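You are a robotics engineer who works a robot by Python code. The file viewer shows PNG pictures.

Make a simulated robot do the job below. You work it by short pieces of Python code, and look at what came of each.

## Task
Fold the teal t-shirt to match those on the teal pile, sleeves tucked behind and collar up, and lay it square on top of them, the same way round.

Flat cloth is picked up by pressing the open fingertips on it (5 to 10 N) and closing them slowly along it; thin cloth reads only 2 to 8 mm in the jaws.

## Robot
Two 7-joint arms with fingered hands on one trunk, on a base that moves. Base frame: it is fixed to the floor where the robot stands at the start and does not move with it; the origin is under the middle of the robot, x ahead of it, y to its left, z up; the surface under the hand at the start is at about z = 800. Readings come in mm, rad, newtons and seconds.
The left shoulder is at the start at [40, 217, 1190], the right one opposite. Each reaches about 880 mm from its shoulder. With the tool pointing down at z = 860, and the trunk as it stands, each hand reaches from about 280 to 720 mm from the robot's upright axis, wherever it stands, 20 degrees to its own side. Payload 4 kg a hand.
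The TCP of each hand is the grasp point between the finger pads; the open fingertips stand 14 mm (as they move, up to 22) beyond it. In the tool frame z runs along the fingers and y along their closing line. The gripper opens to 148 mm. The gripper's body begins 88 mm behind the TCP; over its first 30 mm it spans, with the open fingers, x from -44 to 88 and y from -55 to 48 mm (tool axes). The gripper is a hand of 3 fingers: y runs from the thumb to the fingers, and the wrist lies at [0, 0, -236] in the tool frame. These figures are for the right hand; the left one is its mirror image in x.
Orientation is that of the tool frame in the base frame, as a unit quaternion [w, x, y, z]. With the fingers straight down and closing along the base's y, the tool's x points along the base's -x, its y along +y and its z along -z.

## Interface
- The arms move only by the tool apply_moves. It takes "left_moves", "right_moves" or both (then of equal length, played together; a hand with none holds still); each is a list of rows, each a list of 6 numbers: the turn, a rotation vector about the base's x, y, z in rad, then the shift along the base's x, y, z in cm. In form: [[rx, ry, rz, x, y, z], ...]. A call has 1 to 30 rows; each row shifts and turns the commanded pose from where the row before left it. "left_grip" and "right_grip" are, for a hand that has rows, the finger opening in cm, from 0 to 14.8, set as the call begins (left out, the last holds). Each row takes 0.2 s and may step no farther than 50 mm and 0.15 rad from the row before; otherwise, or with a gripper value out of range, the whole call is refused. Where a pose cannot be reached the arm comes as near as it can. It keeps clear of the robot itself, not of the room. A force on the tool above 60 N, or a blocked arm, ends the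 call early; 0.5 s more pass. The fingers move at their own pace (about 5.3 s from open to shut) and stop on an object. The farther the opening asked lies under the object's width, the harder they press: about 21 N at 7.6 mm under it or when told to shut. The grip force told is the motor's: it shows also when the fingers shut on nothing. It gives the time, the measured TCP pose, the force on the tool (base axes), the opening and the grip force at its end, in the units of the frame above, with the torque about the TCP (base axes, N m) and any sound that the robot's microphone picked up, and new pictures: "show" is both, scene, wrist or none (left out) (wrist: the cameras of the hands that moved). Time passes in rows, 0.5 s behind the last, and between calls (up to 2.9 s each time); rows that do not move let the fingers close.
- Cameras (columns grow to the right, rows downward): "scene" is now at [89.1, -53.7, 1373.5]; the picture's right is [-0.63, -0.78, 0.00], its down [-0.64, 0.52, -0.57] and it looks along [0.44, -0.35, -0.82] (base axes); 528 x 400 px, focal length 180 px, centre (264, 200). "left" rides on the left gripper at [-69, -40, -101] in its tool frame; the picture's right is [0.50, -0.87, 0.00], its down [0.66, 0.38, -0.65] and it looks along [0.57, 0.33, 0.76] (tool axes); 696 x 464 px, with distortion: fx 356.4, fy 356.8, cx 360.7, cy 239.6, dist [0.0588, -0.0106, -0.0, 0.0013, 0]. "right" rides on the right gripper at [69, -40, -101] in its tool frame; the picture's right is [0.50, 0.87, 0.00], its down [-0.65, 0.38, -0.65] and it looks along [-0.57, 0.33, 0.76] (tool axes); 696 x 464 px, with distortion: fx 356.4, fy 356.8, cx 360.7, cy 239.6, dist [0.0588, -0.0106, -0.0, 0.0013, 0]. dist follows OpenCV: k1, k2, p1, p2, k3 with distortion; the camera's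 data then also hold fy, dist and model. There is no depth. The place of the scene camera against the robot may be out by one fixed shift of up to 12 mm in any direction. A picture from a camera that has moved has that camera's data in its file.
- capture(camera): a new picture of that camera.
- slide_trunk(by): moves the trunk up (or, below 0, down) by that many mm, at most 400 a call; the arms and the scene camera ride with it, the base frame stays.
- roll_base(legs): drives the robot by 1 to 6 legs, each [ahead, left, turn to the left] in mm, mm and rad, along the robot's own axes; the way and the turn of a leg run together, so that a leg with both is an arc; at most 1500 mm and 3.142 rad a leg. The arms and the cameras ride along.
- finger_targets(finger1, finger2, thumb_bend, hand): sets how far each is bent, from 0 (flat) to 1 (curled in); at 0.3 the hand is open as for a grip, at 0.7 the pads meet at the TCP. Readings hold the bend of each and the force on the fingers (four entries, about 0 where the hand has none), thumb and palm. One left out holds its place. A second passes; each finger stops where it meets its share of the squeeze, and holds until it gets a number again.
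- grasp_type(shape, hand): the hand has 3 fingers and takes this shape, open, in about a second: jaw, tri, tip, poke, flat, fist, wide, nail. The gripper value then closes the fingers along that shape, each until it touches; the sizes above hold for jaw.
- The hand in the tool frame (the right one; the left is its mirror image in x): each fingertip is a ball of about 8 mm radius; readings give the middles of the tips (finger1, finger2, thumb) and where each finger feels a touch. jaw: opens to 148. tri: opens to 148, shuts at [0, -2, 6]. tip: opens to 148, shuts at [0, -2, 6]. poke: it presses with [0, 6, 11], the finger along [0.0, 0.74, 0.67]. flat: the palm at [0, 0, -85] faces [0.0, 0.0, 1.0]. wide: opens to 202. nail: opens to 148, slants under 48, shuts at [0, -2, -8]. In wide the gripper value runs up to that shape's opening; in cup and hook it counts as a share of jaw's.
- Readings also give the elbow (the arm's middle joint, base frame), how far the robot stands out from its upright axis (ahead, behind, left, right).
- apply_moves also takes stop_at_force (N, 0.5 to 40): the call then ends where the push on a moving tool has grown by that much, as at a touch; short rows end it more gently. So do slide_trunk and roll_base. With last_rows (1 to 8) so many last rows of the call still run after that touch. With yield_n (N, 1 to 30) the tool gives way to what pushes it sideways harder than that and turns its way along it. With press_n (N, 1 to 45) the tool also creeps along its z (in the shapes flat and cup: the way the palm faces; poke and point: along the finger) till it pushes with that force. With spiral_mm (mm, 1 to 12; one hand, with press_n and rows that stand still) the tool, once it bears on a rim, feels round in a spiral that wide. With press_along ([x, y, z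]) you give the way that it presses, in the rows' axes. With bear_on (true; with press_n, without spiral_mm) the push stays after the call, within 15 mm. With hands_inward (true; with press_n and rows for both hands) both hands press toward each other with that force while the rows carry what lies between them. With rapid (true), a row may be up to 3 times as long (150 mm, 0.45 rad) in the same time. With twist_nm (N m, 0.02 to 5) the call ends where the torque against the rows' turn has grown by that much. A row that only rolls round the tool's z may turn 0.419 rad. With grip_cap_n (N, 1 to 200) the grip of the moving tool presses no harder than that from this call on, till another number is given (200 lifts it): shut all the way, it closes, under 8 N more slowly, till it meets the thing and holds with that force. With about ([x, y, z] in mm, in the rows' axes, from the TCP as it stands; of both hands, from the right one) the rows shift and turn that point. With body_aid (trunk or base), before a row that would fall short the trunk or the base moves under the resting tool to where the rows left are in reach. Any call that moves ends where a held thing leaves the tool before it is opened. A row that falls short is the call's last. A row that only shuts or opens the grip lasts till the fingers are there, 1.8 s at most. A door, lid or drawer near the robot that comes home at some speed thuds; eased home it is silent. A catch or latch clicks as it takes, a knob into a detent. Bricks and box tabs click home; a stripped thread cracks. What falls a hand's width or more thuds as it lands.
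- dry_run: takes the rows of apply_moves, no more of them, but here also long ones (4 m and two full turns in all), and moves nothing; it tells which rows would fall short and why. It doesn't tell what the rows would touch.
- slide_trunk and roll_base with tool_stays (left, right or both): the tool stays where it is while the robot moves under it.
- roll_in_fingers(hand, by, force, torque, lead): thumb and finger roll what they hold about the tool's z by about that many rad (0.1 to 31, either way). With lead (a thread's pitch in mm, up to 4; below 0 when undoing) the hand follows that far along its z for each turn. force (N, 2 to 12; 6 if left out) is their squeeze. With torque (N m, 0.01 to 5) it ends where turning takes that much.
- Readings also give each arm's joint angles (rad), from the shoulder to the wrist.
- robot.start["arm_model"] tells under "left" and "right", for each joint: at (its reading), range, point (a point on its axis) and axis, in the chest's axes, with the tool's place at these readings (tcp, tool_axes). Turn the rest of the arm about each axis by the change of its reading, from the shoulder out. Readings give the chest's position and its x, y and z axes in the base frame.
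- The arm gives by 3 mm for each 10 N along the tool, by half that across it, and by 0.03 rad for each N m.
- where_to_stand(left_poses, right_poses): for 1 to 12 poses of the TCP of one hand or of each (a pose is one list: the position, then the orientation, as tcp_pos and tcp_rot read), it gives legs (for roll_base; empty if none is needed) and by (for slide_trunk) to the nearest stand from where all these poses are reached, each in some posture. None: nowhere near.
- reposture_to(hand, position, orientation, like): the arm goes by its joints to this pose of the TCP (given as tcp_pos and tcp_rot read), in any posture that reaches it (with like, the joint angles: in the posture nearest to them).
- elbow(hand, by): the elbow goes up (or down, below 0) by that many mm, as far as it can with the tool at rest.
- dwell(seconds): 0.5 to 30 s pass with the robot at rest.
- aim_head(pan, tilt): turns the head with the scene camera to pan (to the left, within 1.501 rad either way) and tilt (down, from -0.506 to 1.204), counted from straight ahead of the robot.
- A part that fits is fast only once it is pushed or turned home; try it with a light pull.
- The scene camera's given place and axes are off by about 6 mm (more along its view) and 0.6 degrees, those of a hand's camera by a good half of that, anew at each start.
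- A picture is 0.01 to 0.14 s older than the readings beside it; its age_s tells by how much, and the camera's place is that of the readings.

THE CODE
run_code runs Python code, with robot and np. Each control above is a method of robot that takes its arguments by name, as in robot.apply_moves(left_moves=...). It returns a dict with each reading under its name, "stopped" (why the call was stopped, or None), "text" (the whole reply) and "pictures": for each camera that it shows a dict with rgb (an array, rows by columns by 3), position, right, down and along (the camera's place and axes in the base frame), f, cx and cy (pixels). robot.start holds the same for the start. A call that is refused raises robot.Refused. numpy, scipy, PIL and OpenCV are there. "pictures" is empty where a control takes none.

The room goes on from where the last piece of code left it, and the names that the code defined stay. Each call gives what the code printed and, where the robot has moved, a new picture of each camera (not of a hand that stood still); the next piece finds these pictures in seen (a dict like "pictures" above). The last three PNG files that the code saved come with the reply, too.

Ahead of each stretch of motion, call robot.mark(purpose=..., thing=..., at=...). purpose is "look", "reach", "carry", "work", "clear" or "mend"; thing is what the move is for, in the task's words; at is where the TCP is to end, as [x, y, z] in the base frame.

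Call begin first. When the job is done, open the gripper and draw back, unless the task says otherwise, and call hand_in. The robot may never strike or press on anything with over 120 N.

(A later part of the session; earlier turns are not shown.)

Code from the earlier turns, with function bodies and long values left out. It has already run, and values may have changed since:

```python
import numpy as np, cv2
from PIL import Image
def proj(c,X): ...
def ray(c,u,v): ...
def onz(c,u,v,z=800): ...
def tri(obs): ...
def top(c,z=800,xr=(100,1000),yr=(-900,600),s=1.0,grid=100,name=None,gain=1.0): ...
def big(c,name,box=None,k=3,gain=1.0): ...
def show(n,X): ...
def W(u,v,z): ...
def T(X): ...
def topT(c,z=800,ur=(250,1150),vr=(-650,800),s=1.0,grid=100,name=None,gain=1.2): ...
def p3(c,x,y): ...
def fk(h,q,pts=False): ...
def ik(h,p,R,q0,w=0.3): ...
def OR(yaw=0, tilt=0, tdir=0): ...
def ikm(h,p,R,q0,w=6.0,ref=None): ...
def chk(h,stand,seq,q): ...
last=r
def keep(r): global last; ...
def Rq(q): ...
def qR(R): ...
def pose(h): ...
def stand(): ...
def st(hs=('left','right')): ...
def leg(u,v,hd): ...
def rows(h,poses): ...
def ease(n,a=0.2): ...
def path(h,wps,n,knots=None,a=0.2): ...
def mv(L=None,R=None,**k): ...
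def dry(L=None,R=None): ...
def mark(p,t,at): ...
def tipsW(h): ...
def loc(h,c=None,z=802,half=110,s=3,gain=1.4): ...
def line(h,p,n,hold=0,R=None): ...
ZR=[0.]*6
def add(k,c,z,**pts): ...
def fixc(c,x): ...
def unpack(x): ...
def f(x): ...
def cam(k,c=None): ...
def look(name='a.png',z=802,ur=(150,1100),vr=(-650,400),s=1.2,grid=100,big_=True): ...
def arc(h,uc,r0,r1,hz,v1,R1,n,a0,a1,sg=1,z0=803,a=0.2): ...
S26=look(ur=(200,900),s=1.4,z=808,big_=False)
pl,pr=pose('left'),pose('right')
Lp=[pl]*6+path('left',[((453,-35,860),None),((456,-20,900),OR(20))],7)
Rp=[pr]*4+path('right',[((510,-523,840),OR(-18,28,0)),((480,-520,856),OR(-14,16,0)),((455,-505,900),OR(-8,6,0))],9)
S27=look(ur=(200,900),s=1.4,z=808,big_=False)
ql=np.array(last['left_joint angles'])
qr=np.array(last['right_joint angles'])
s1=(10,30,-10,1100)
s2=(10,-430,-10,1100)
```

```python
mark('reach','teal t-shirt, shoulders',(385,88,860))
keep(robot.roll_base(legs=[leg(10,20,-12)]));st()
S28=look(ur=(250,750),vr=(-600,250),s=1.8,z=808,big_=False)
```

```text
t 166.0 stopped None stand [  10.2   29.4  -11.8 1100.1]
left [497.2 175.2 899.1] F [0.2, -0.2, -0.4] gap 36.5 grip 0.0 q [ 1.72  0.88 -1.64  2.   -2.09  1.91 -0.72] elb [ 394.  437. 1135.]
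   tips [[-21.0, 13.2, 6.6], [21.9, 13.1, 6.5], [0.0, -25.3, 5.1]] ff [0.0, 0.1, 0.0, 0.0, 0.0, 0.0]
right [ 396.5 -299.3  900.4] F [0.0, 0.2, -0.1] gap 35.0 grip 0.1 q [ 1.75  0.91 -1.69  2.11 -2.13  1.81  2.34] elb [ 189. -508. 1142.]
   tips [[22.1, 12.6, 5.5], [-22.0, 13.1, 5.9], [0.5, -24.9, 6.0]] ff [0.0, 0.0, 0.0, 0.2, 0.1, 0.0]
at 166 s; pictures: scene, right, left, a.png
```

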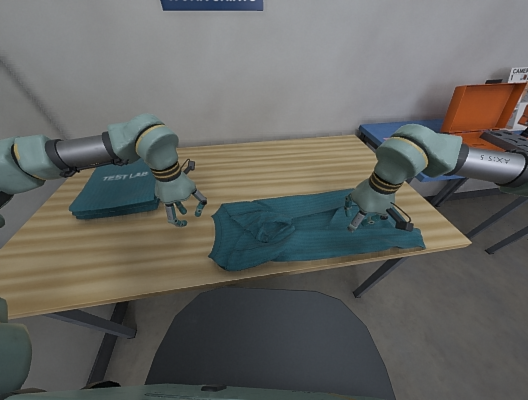

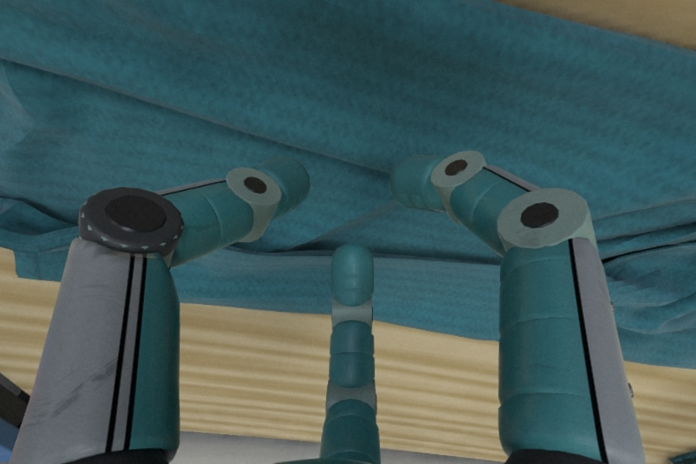

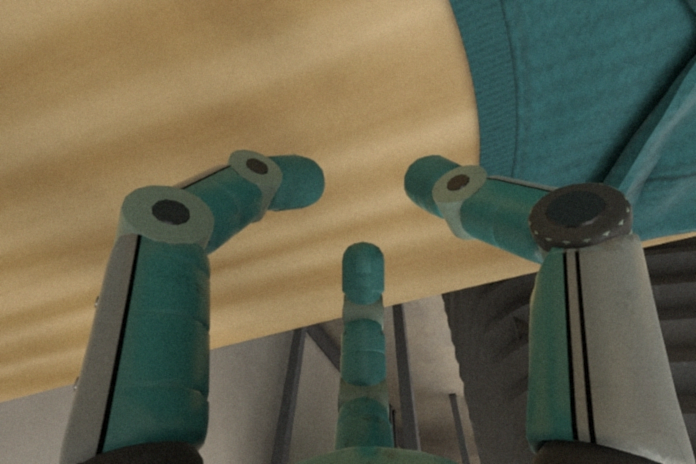

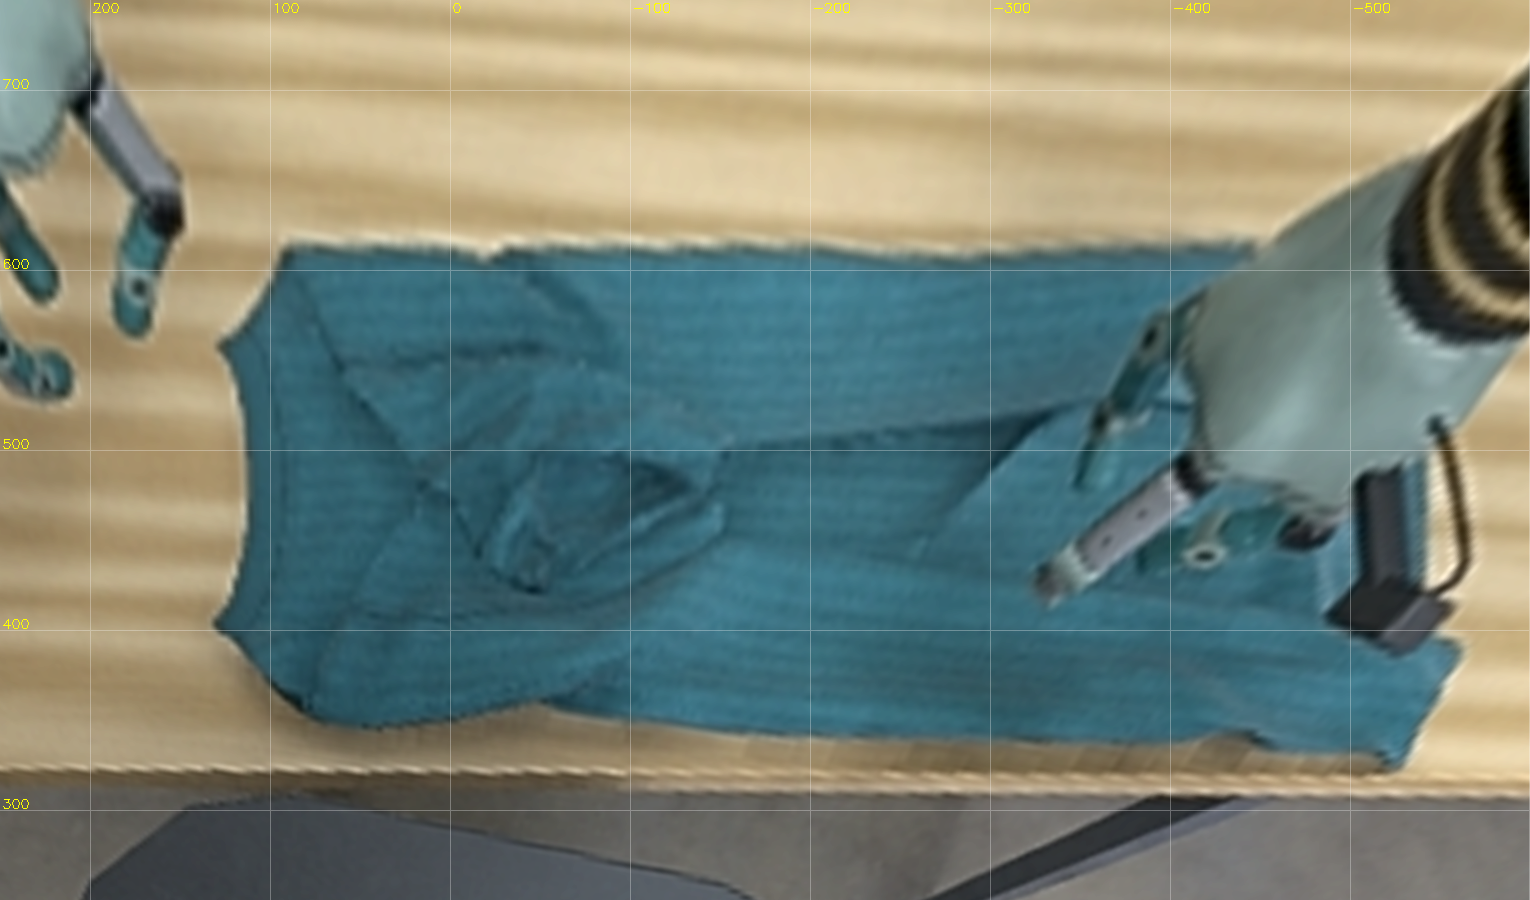

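```python
Lp=path('left',[((565,105,885),OR(20)),((577,91,842),OR(25))],16,knots=[0,3,4.2])
Rp=path('right',[((385,50,888),OR(-4)),((388,92,848),OR(0))],16,knots=[0,3,4.2])
d=robot.dry_run(left_moves=rows('left',Lp),right_moves=rows('right',Rp))['text'];print(d,np.abs(np.array(rows('right',Rp))).max(0))
if d.startswith('every'):
    mv(Lp,Rp,left_grip=3.9,right_grip=3.9);st()
    cl=robot.capture(camera='left')['pictures']['left'];cr=robot.capture(camera='right')['pictures']['right']
    Image.fromarray(np.hstack([loc('left',cam('left',cl),z=806,gain=2,half=80,s=5),loc('right',cam('right',cr),z=806,gain=1.6,half=80,s=5)])).save('a.png')
```

```text
every row is in reach
left fingertips at the last pose, as now bent (base frame): [[597.0, -61.0, 837.0], [555.0, -68.0, 837.0], [582.0, -102.0, 838.0]]
right fingertips at the last pose, as now bent (base frame): [[381.0, -4.0, 842.0], [423.0, -17.0, 842.0], [391.0, -47.0, 842.0]] [3.75591578e-03 1.01764903e-02 2.89372710e-02 1.15389930e+00
 4.56639947e+00 1.14564141e+00]
t 170.5 stopped None stand [  10.2   29.3  -11.9 1098.6]
left [576.4  90.6 842.6] F [0.3, 0.4, 0.2] gap 40.3 grip 0.0 q [ 1.58  0.58 -1.64  1.58 -2.15  1.83 -0.5 ] elb [ 445.  337. 1100.]
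   tips [[-23.7, 14.1, 6.3], [24.8, 13.9, 6.8], [0.4, -26.8, 5.4]] ff [0.0, 0.0, 0.0, 0.0, 0.1, 0.1]
right [387.8  91.3 847.5] F [-0.2, 0.0, 0.5] gap 38.9 grip 0.1 q [ 1.6  -0.14 -1.64  1.72 -2.13  1.8   2.66] elb [ 372. -188. 1106.]
   tips [[23.8, 13.4, 6.0], [-24.2, 15.1, 5.6], [0.2, -27.0, 5.9]] ff [0.1, 0.0, 0.0, 0.1, 0.1, 0.1]
at 171 s; pictures: scene, right, left, a.png
```

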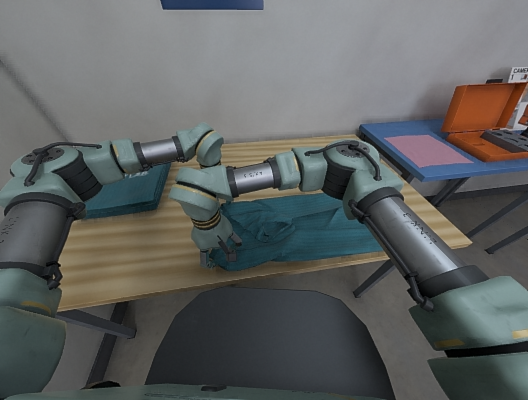

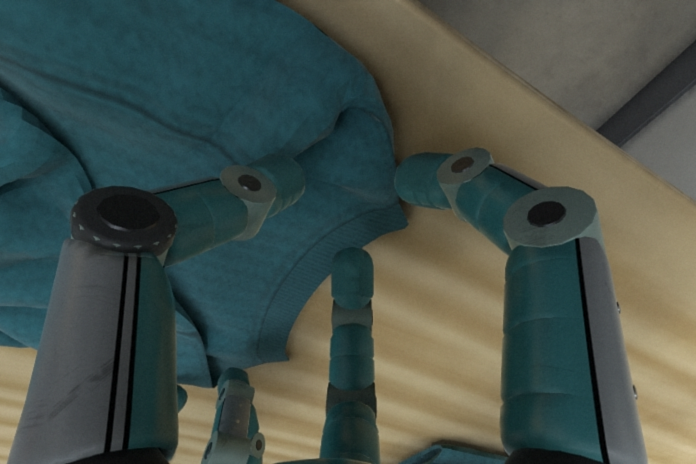

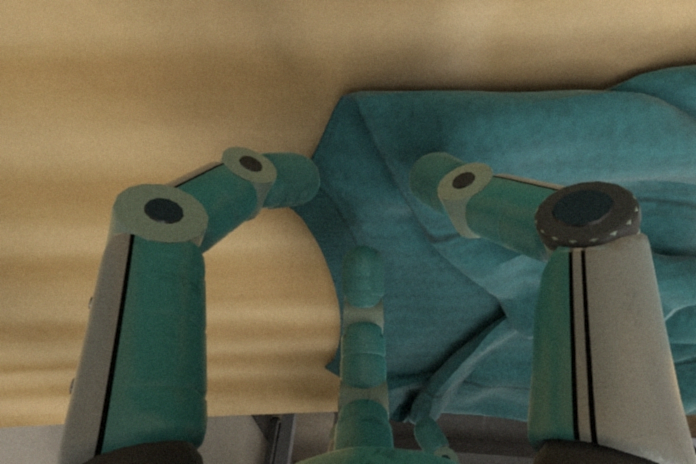

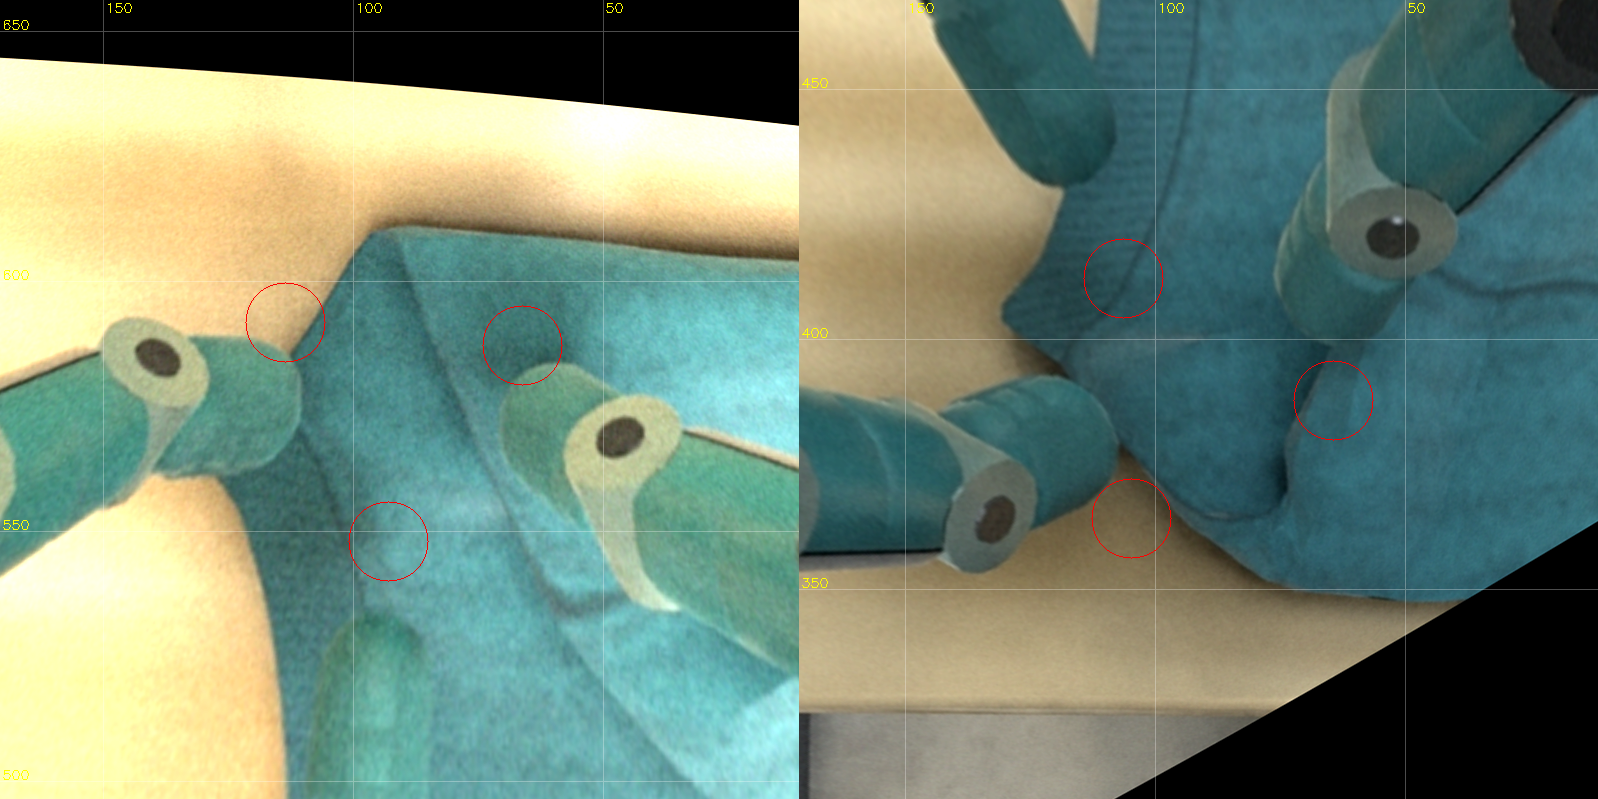

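```python
mark('reach','teal t-shirt, shoulders',(574,86,817))
mv(L=line('left',(574,86,825),4,6),R=line('right',(391,85,825),4,6),press_n=8);st()
mark('work','teal t-shirt, pinch shoulders',(574,86,817))
keep(robot.apply_moves(left_moves=[ZR]*8,right_moves=[ZR]*8,left_grip=0,right_grip=0,press_n=8));st()
mv(L=path('left',[((574,84,830),None),((575,74,858),None)],5),R=path('right',[((391,83,830),None),((390,73,858),None)],5));st()
```

```text
t 172.9 stopped None stand [  10.2   29.3  -11.9 1098.7]
left [575.   84.9 817. ] F [1.0, -1.0, 9.1] gap 35.5 grip 0.6 q [ 1.52  0.57 -1.64  1.58 -2.17  1.78 -0.47] elb [ 444.  334. 1082.]
   tips [[-20.0, 11.5, 4.7], [19.6, 11.1, 5.4], [0.0, -23.8, 4.5]] ff [0.1, 0.0, 0.0, 0.1, 0.0, 0.1]
right [390.8  85.  816.9] F [-0.5, 0.9, 9.6] gap 37.9 grip 0.0 q [ 1.54 -0.13 -1.69  1.7  -2.17  1.76  2.66] elb [ 372. -192. 1086.]
   tips [[23.8, 13.4, 6.0], [-24.1, 13.2, 6.1], [0.2, -27.0, 5.9]] ff [0.0, 0.0, 0.0, 0.0, 0.0, 0.0]
t 176.5 stopped None stand [  10.2   29.3  -11.9 1098.7]
left [574.5  84.4 815.2] F [0.1, -0.8, 8.5] gap 16.2 grip 21.3 q [ 1.52  0.57 -1.64  1.58 -2.17  1.77 -0.47] elb [ 445.  333. 1081.]
   tips [[-4.4, 3.1, 1.3], [8.1, 3.8, 2.5], [-0.2, -9.5, 2.5]] ff [0.0, 0.0, 0.1, 0.0, 0.0, 0.0]
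right [391.8  84.9 815.4] F [0.5, 1.0, 8.0] gap 11.5 grip 21.3 q [ 1.54 -0.13 -1.69  1.7  -2.17  1.76  2.66] elb [ 372. -193. 1085.]
   tips [[7.4, -0.8, 5.1], [-7.7, -2.1, 6.0], [0.1, -13.9, 3.0]] ff [0.1, 0.0, 0.1, 0.0, 0.0, 0.0]
t 178.2 stopped None stand [  10.2   29.3  -11.9 1098.6]
left [574.9  75.2 854.4] F [-0.4, 0.3, -0.2] gap 13.1 grip 21.0 q [ 1.6   0.55 -1.64  1.57 -2.13  1.84 -0.49] elb [ 448.  326. 1107.]
   tips [[-2.5, 1.9, 1.3], [7.8, 2.5, 2.7], [-0.2, -9.5, 2.5]] ff [0.0, 0.0, 0.1, 0.0, 0.0, 0.0]
right [389.2  72.9 854.4] F [0.8, 0.3, 0.0] gap 11.4 grip 20.9 q [ 1.61 -0.09 -1.63  1.75 -2.12  1.81  2.64] elb [ 372. -206. 1112.]
   tips [[7.4, -0.8, 5.1], [-7.7, -2.1, 6.0], [0.1, -13.9, 3.0]] ff [0.0, 0.1, 0.0, 0.1, 0.1, 0.0]
at 178 s; pictures: scene, right, left
```

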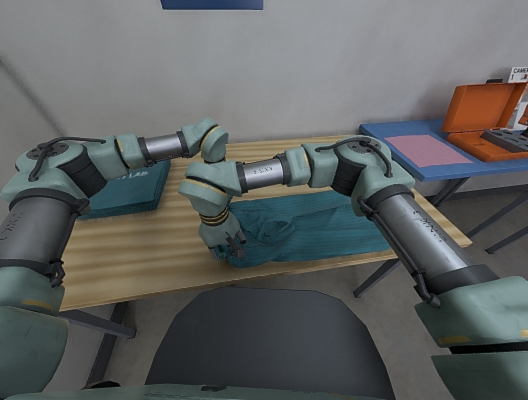

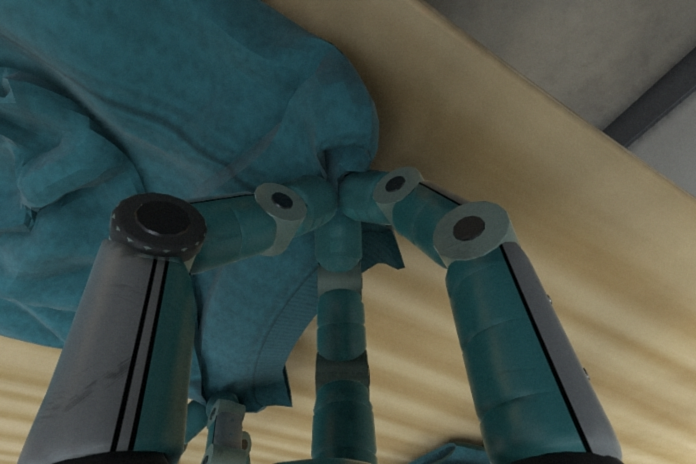

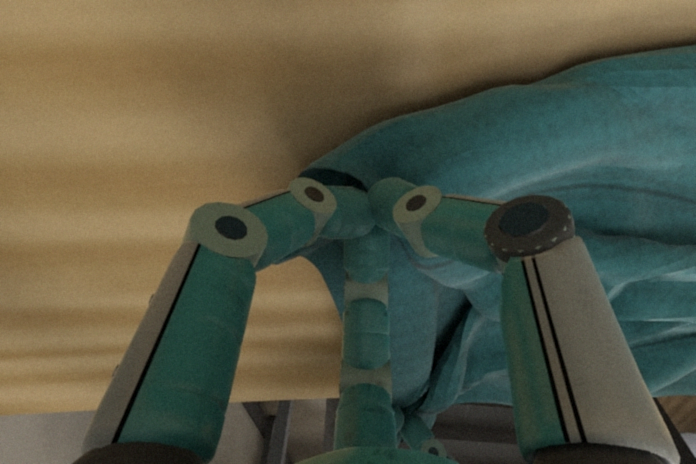

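```python
mark('work','teal t-shirt, fold collar half over the hem half',(565,-470,865))
Lp=path('left',[((576,45,900),OR(25,8,90)),((575,0,930),OR(25,18,90))],7)
Rp=path('right',[((389,43,900),OR(0,8,90)),((387,-2,930),OR(0,18,90))],7)
d=robot.dry_run(left_moves=rows('left',Lp),right_moves=rows('right',Rp))['text'];print(d)
if d.startswith('every'):
    mv(Lp,Rp);st()
    if min(last['left_gripper_force'],last['right_gripper_force'])>10:
        keep(robot.roll_base(legs=[leg(4,29-400,-12)]));st()
    S29=look(ur=(250,750),vr=(-650,200),s=1.8,z=808)
```

```text
every row is in reach
left fingertips at the last pose, as now bent (base frame): [[554.0, -161.0, 930.0], [543.0, -160.0, 926.0], [553.0, -172.0, 924.0]]
right fingertips at the last pose, as now bent (base frame): [[363.0, -109.0, 925.0], [377.0, -114.0, 924.0], [367.0, -124.0, 923.0]]
t 181.0 stopped None stand [  10.2   29.3  -11.9 1098.6]
left [ 5.752e+02 -4.000e-01  9.289e+02] F [-0.4, 1.1, -1.0] gap 13.0 grip 20.9 q [ 1.83  0.14 -1.85  1.21 -2.1   2.14 -0.66] elb [ 447.  178. 1184.]
   tips [[-2.5, 1.9, 1.3], [7.8, 2.5, 2.7], [-0.2, -9.5, 2.5]] ff [0.1, 0.0, 0.0, 0.1, 0.1, 0.1]
right [387.6  -1.8 929.9] F [0.9, -0.1, 0.1] gap 11.4 grip 21.1 q [ 1.58  0.3  -1.38  2.02 -2.    1.72  2.57] elb [ 340. -345. 1108.]
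   tips [[7.4, -0.8, 5.1], [-7.7, -2.1, 6.0], [0.1, -13.9, 3.0]] ff [0.1, 0.0, 0.0, 0.1, 0.0, 0.0]
t 183.6 stopped None stand [ 2.0000e-01 -3.8240e+02 -1.1700e+01  1.0985e+03]
left [ 565.7 -406.1  929.4] F [-0.3, 0.8, -0.9] gap 12.8 grip 21.1 q [ 1.83  0.14 -1.85  1.22 -2.1   2.14 -0.65] elb [ 438. -229. 1184.]
   tips [[-3.2, 0.7, 0.7], [7.8, 2.7, 2.3], [-0.9, -9.4, 3.5]] ff [0.0, 0.1, 0.0, 0.0, 0.1, 0.0]
right [ 378.4 -408.4  930.1] F [0.7, -0.1, 0.5] gap 11.4 grip 21.4 q [ 1.58  0.3  -1.38  2.02 -2.    1.72  2.57] elb [ 331. -753. 1108.]
   tips [[7.4, -0.8, 5.1], [-7.7, -2.1, 6.0], [0.1, -13.9, 3.0]] ff [0.0, 0.0, 0.0, 0.1, 0.0, 0.0]
at 184 s; pictures: scene, right, left, a.png, s.png
```

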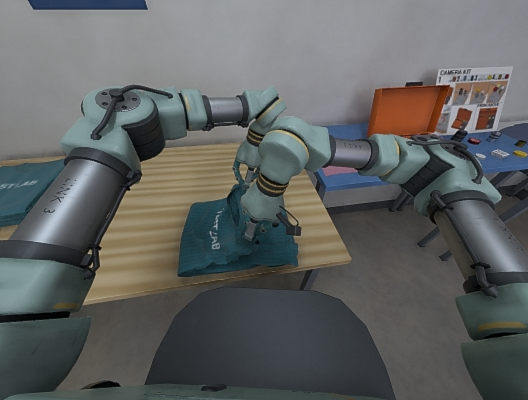

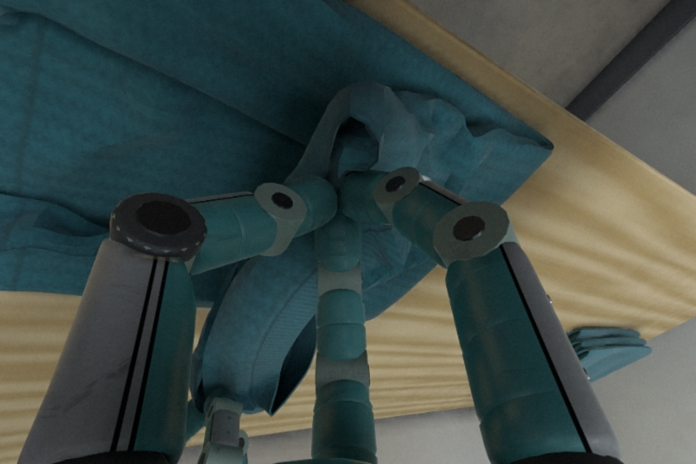

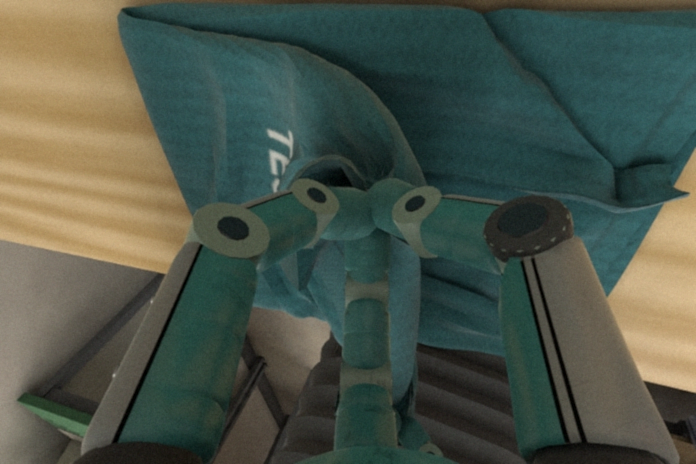

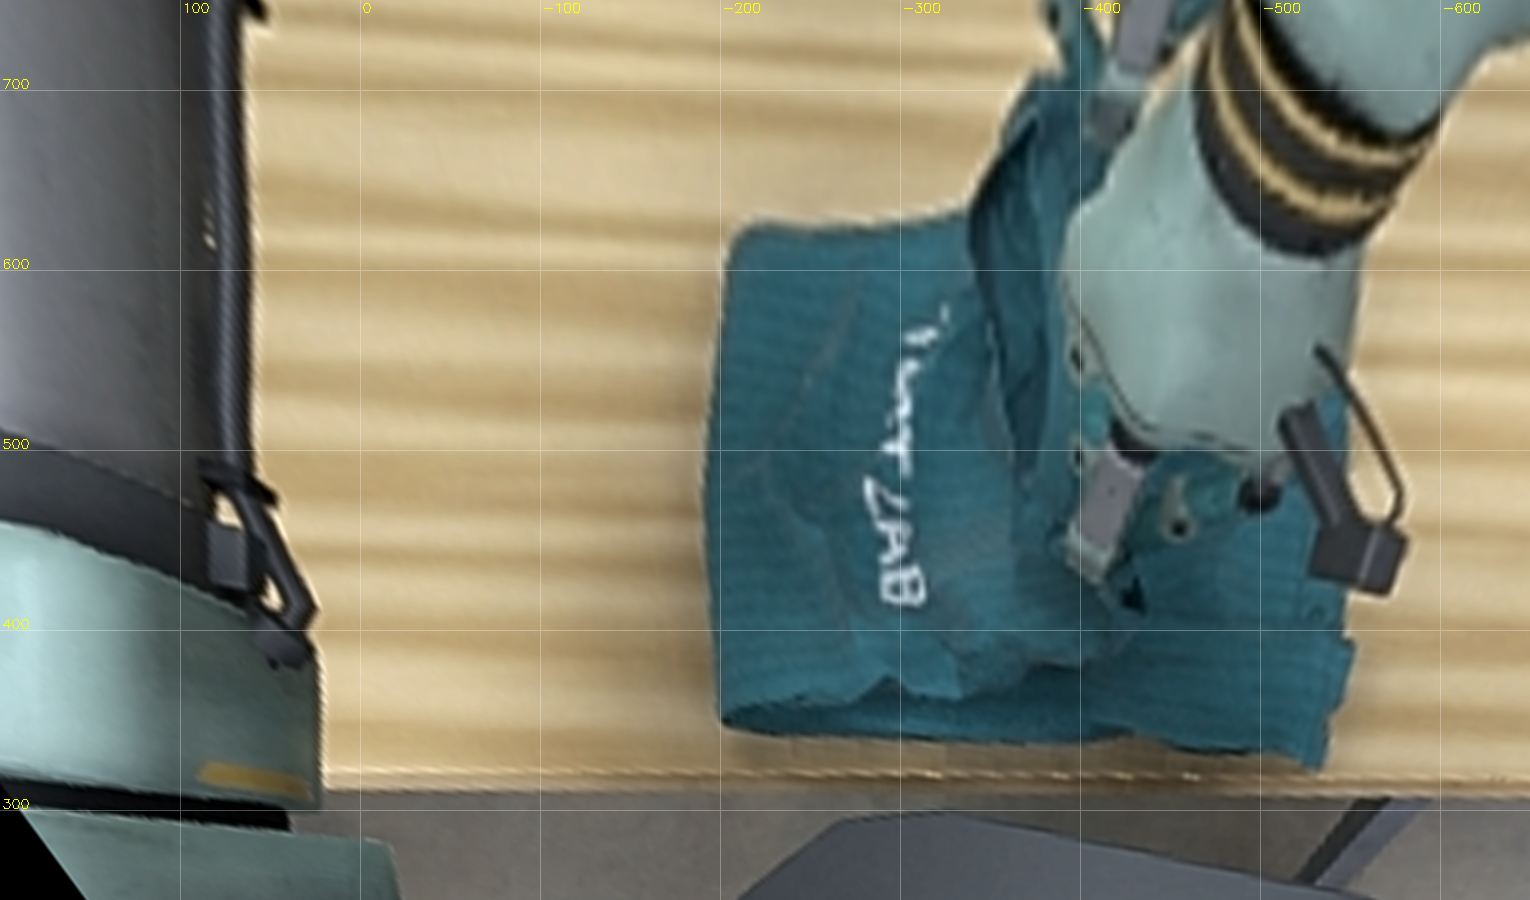

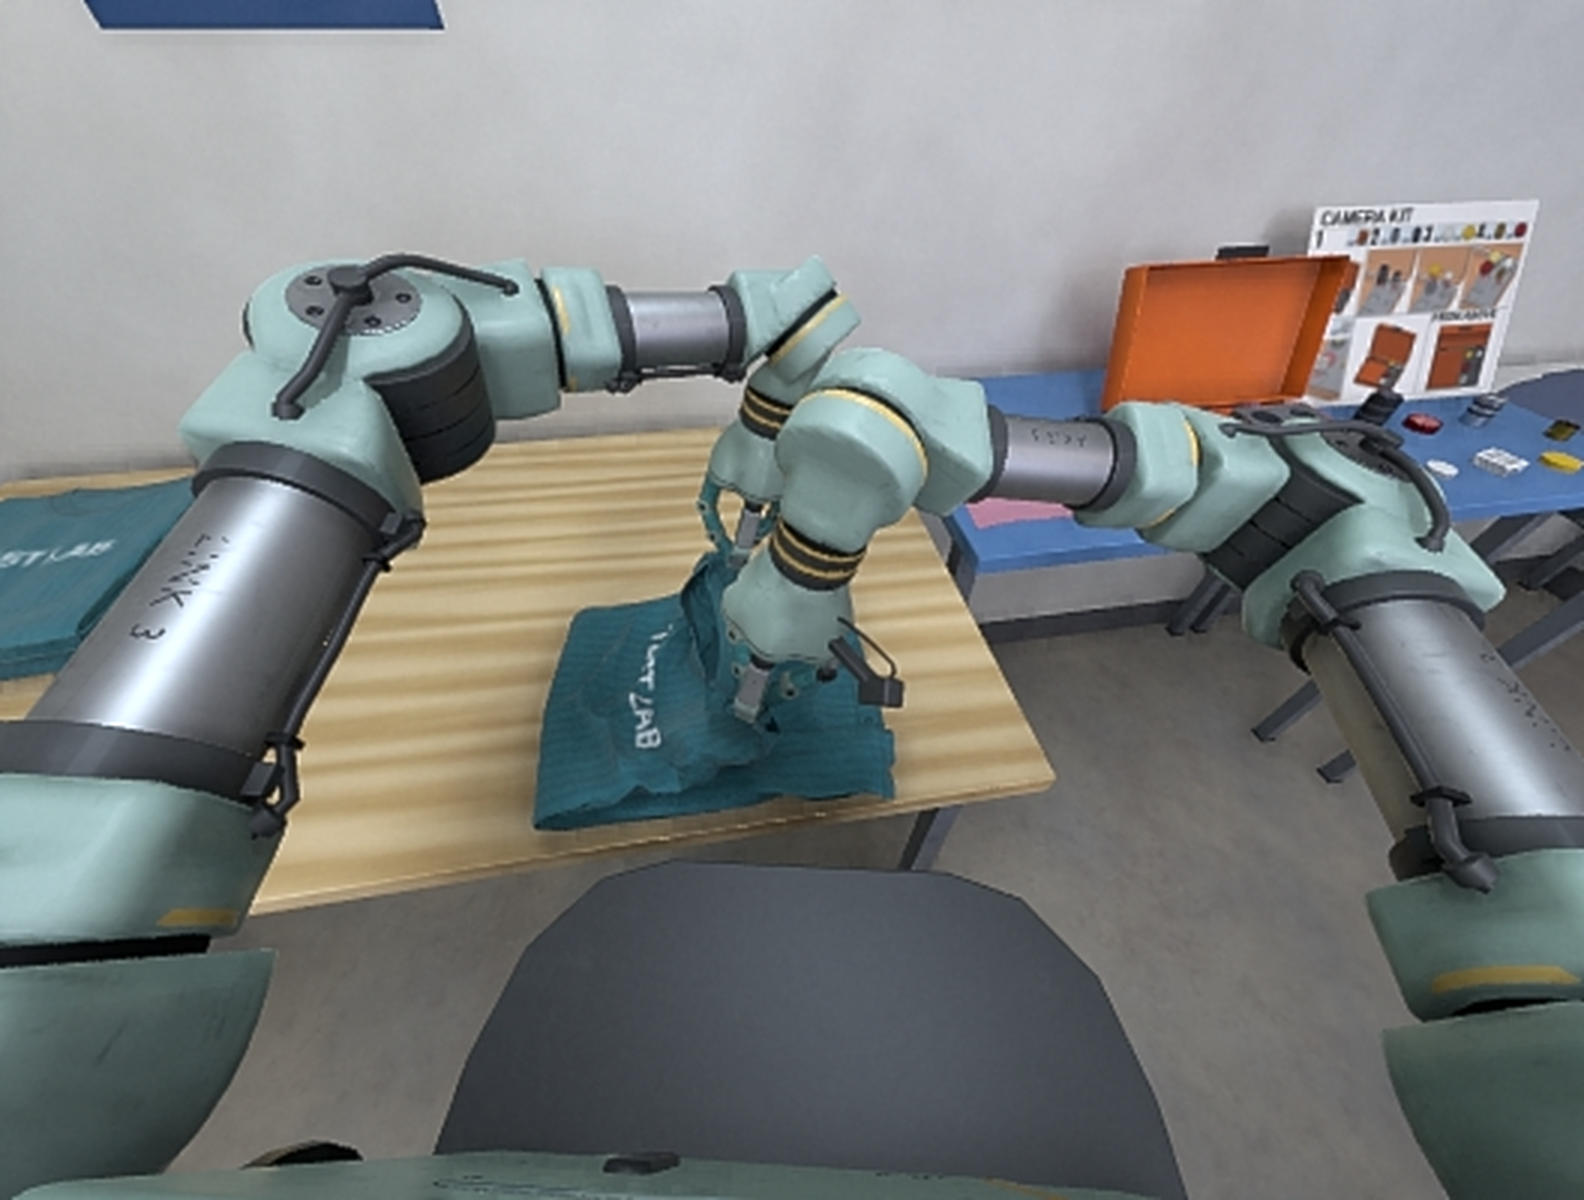

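```python
keep(robot.roll_base(legs=[leg(3,-382-42,-12)]));st()
Lp=path('left',[((567,-464,872),OR(25,36,90))],8)
Rp=path('right',[((374,-464,872),OR(0,42,90))],8)
d=robot.dry_run(left_moves=rows('left',Lp),right_moves=rows('right',Rp))['text'];print(d)
if d.startswith('every'):
    mv(Lp,Rp);st()
S30=look(ur=(250,750),vr=(-650,-100),s=2.4,z=815,big_=False);big(S30,'c.png',box=(170,150,350,300),k=7,gain=1.6)
```

```text
t 185.8 stopped None stand [   6.6 -422.8  -12.3 1098.6]
left [ 568.7 -449.8  929.3] F [0.2, 0.8, -0.6] gap 12.8 grip 21.2 q [ 1.83  0.14 -1.85  1.22 -2.1   2.14 -0.65] elb [ 441. -271. 1184.]
   tips [[-2.6, 0.9, 1.4], [7.8, 2.7, 2.3], [-0.9, -9.4, 3.5]] ff [0.0, 0.0, 0.0, 0.0, 0.0, 0.1]
right [ 381.6 -451.6  930. ] F [0.8, -0.5, 0.5] gap 11.4 grip 21.1 q [ 1.58  0.3  -1.38  2.02 -2.    1.72  2.57] elb [ 333. -795. 1108.]
   tips [[7.4, -0.8, 5.1], [-7.7, -2.1, 6.0], [0.1, -13.9, 3.0]] ff [0.0, 0.0, 0.0, 0.0, 0.0, 0.1]
every row is in reach
left fingertips at the last pose, as now bent (base frame): [[414.0, -605.0, 872.0], [403.0, -603.0, 869.0], [414.0, -612.0, 865.0]]
right fingertips at the last pose, as now bent (base frame): [[220.0, -547.0, 868.0], [234.0, -551.0, 866.0], [224.0, -560.0, 860.0]]
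t 188.7 stopped None stand [   6.6 -422.8  -12.3 1098.6]
left [ 566.7 -465.6  872.2] F [-0.8, 1.5, -0.8] gap 13.0 grip 21.1 q [ 1.74 -0.16 -2.14  0.88 -2.14  2.27 -0.83] elb [ 419. -373. 1142.]
   tips [[-2.6, 0.9, 1.4], [7.8, 2.7, 2.3], [-0.9, -9.4, 3.5]] ff [0.0, 0.0, 0.0, 0.1, 0.1, 0.0]
right [ 373.8 -465.1  872. ] F [1.7, -0.4, 1.4] gap 11.4 grip 20.9 q [ 1.17  0.55 -1.24  2.13 -1.97  1.34  2.44] elb [ 262. -870.  982.]
   tips [[7.4, -0.8, 5.1], [-7.7, -2.1, 6.0], [0.1, -13.9, 3.0]] ff [0.1, 0.2, 0.1, 0.1, 0.0, 0.0]
at 189 s; pictures: scene, right, left, a.png, c.png
```

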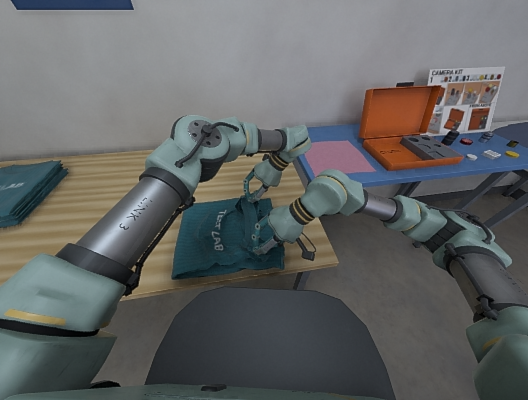

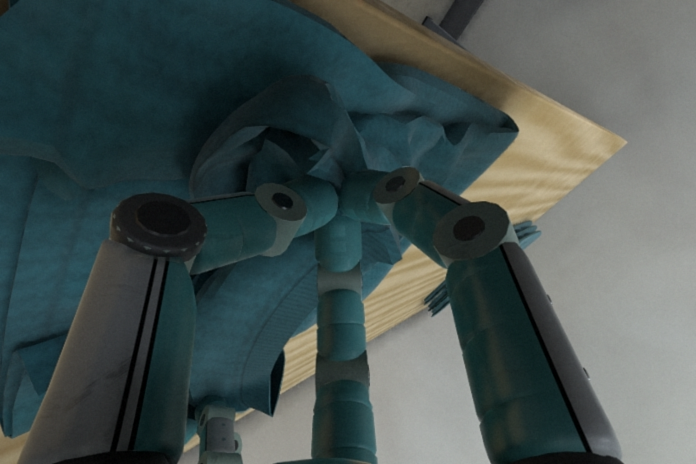

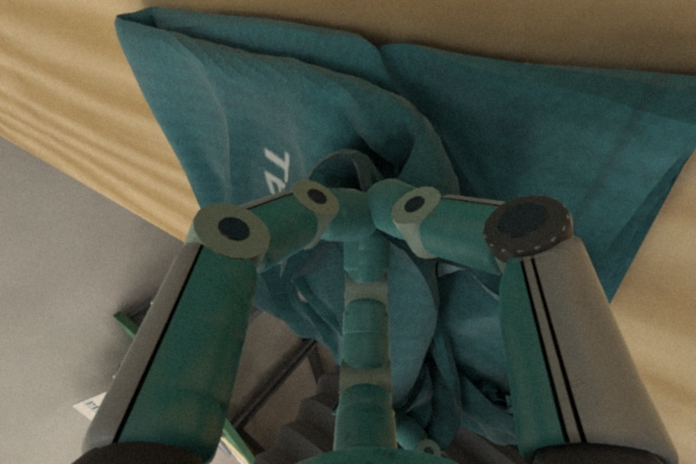

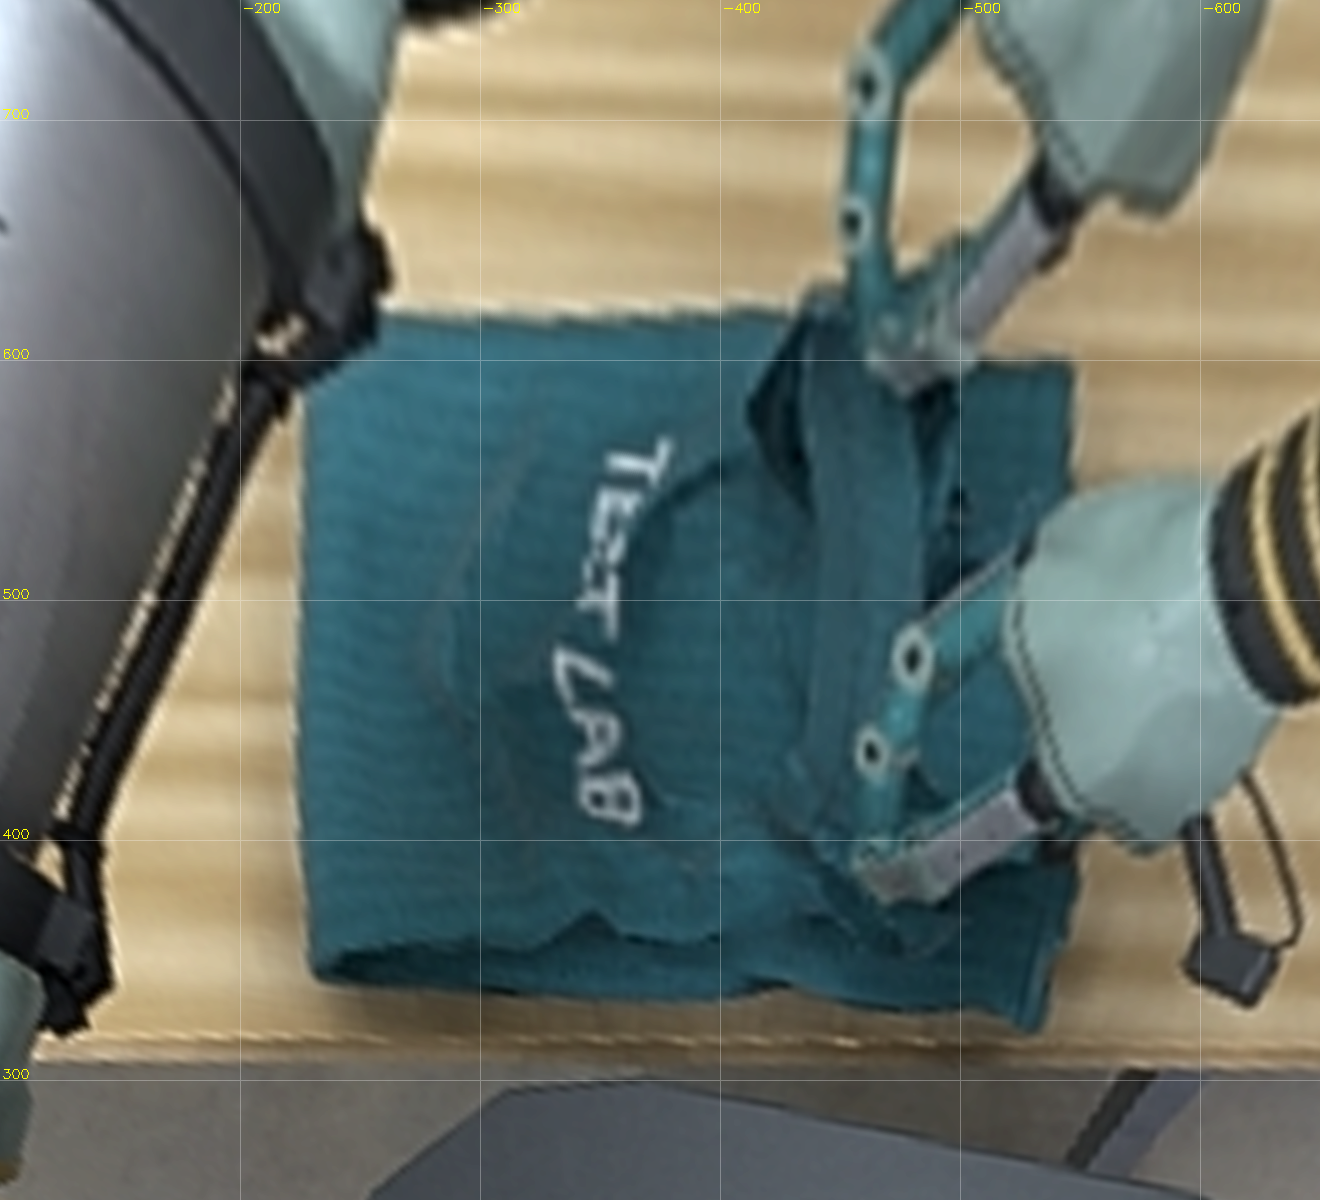

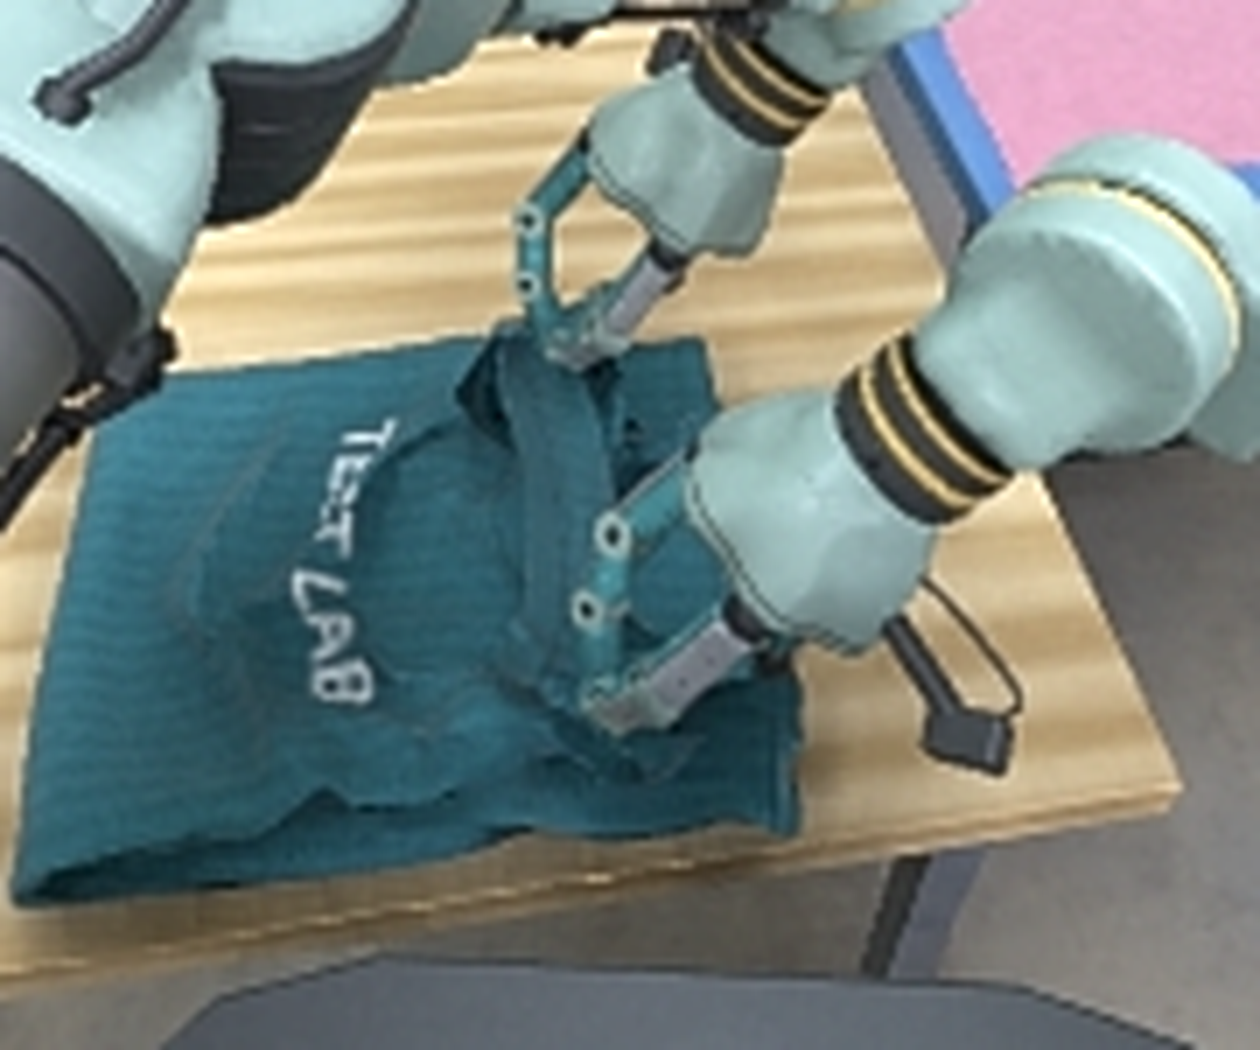

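```python
Lp=path('left',[((567,-465,876),OR(25,44,90)),((567,-470,880),OR(25,44,90)),((567,-500,890),OR(25,25,90)),((567,-510,905),OR(25,8,90))],16,knots=[0,1,2,3.2,4.2],a=0.08)
Rp=path('right',[((374,-465,876),OR(0,54,90)),((374,-470,880),OR(0,54,90)),((374,-500,890),OR(0,30,90)),((374,-510,905),OR(0,8,90))],16,knots=[0,1,2,3.2,4.2],a=0.08)
d=robot.dry_run(left_moves=rows('left',Lp),right_moves=rows('right',Rp))['text'];print(d,np.abs(np.array(rows('right',Rp))).max(0))
if d.startswith('every'):
    mark('clear','teal t-shirt, shoulders',(567,-510,905))
    mv(Lp,Rp,left_grip=4.8,right_grip=4.8);st()
    S31=look(ur=(250,750),vr=(-650,-100),s=2.4,z=815,big_=False);big(S31,'c.png',box=(170,150,350,300),k=7,gain=1.6)
```

```text
every row is in reach
left fingertips at the last pose, as now bent (base frame): [[401.0, -648.0, 904.0], [390.0, -647.0, 902.0], [401.0, -657.0, 901.0]]
right fingertips at the last pose, as now bent (base frame): [[206.0, -593.0, 900.0], [220.0, -598.0, 899.0], [210.0, -608.0, 900.0]] [1.03213915e-01 3.05733545e-02 9.67448005e-05 2.45209650e-01
 8.27813906e-01 4.68207913e-01]
t 192.7 stopped None stand [   6.6 -422.8  -12.3 1098.2]
left [ 567.6 -508.9  904.9] F [0.1, 0.2, -0.7] gap 48.5 grip 0.2 q [ 1.72  0.1  -1.7   1.15 -2.12  2.04 -0.57] elb [ 446. -286. 1148.]
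   tips [[-27.0, 15.6, 5.5], [28.0, 16.0, 5.5], [0.3, -32.2, 5.9]] ff [0.0, 0.0, 0.0, 0.0, 0.0, 0.0]
right [ 374.3 -509.1  904.6] F [-0.2, 0.1, 0.0] gap 46.6 grip 0.1 q [ 1.62  0.36 -1.48  2.08 -2.05  1.82  2.52] elb [ 322. -815. 1118.]
   tips [[28.0, 16.4, 6.5], [-28.3, 16.2, 4.9], [-0.4, -32.3, 6.5]] ff [0.1, 0.0, 0.0, 0.0, 0.0, 0.0]
at 193 s; pictures: scene, right, left, a.png, c.png
```

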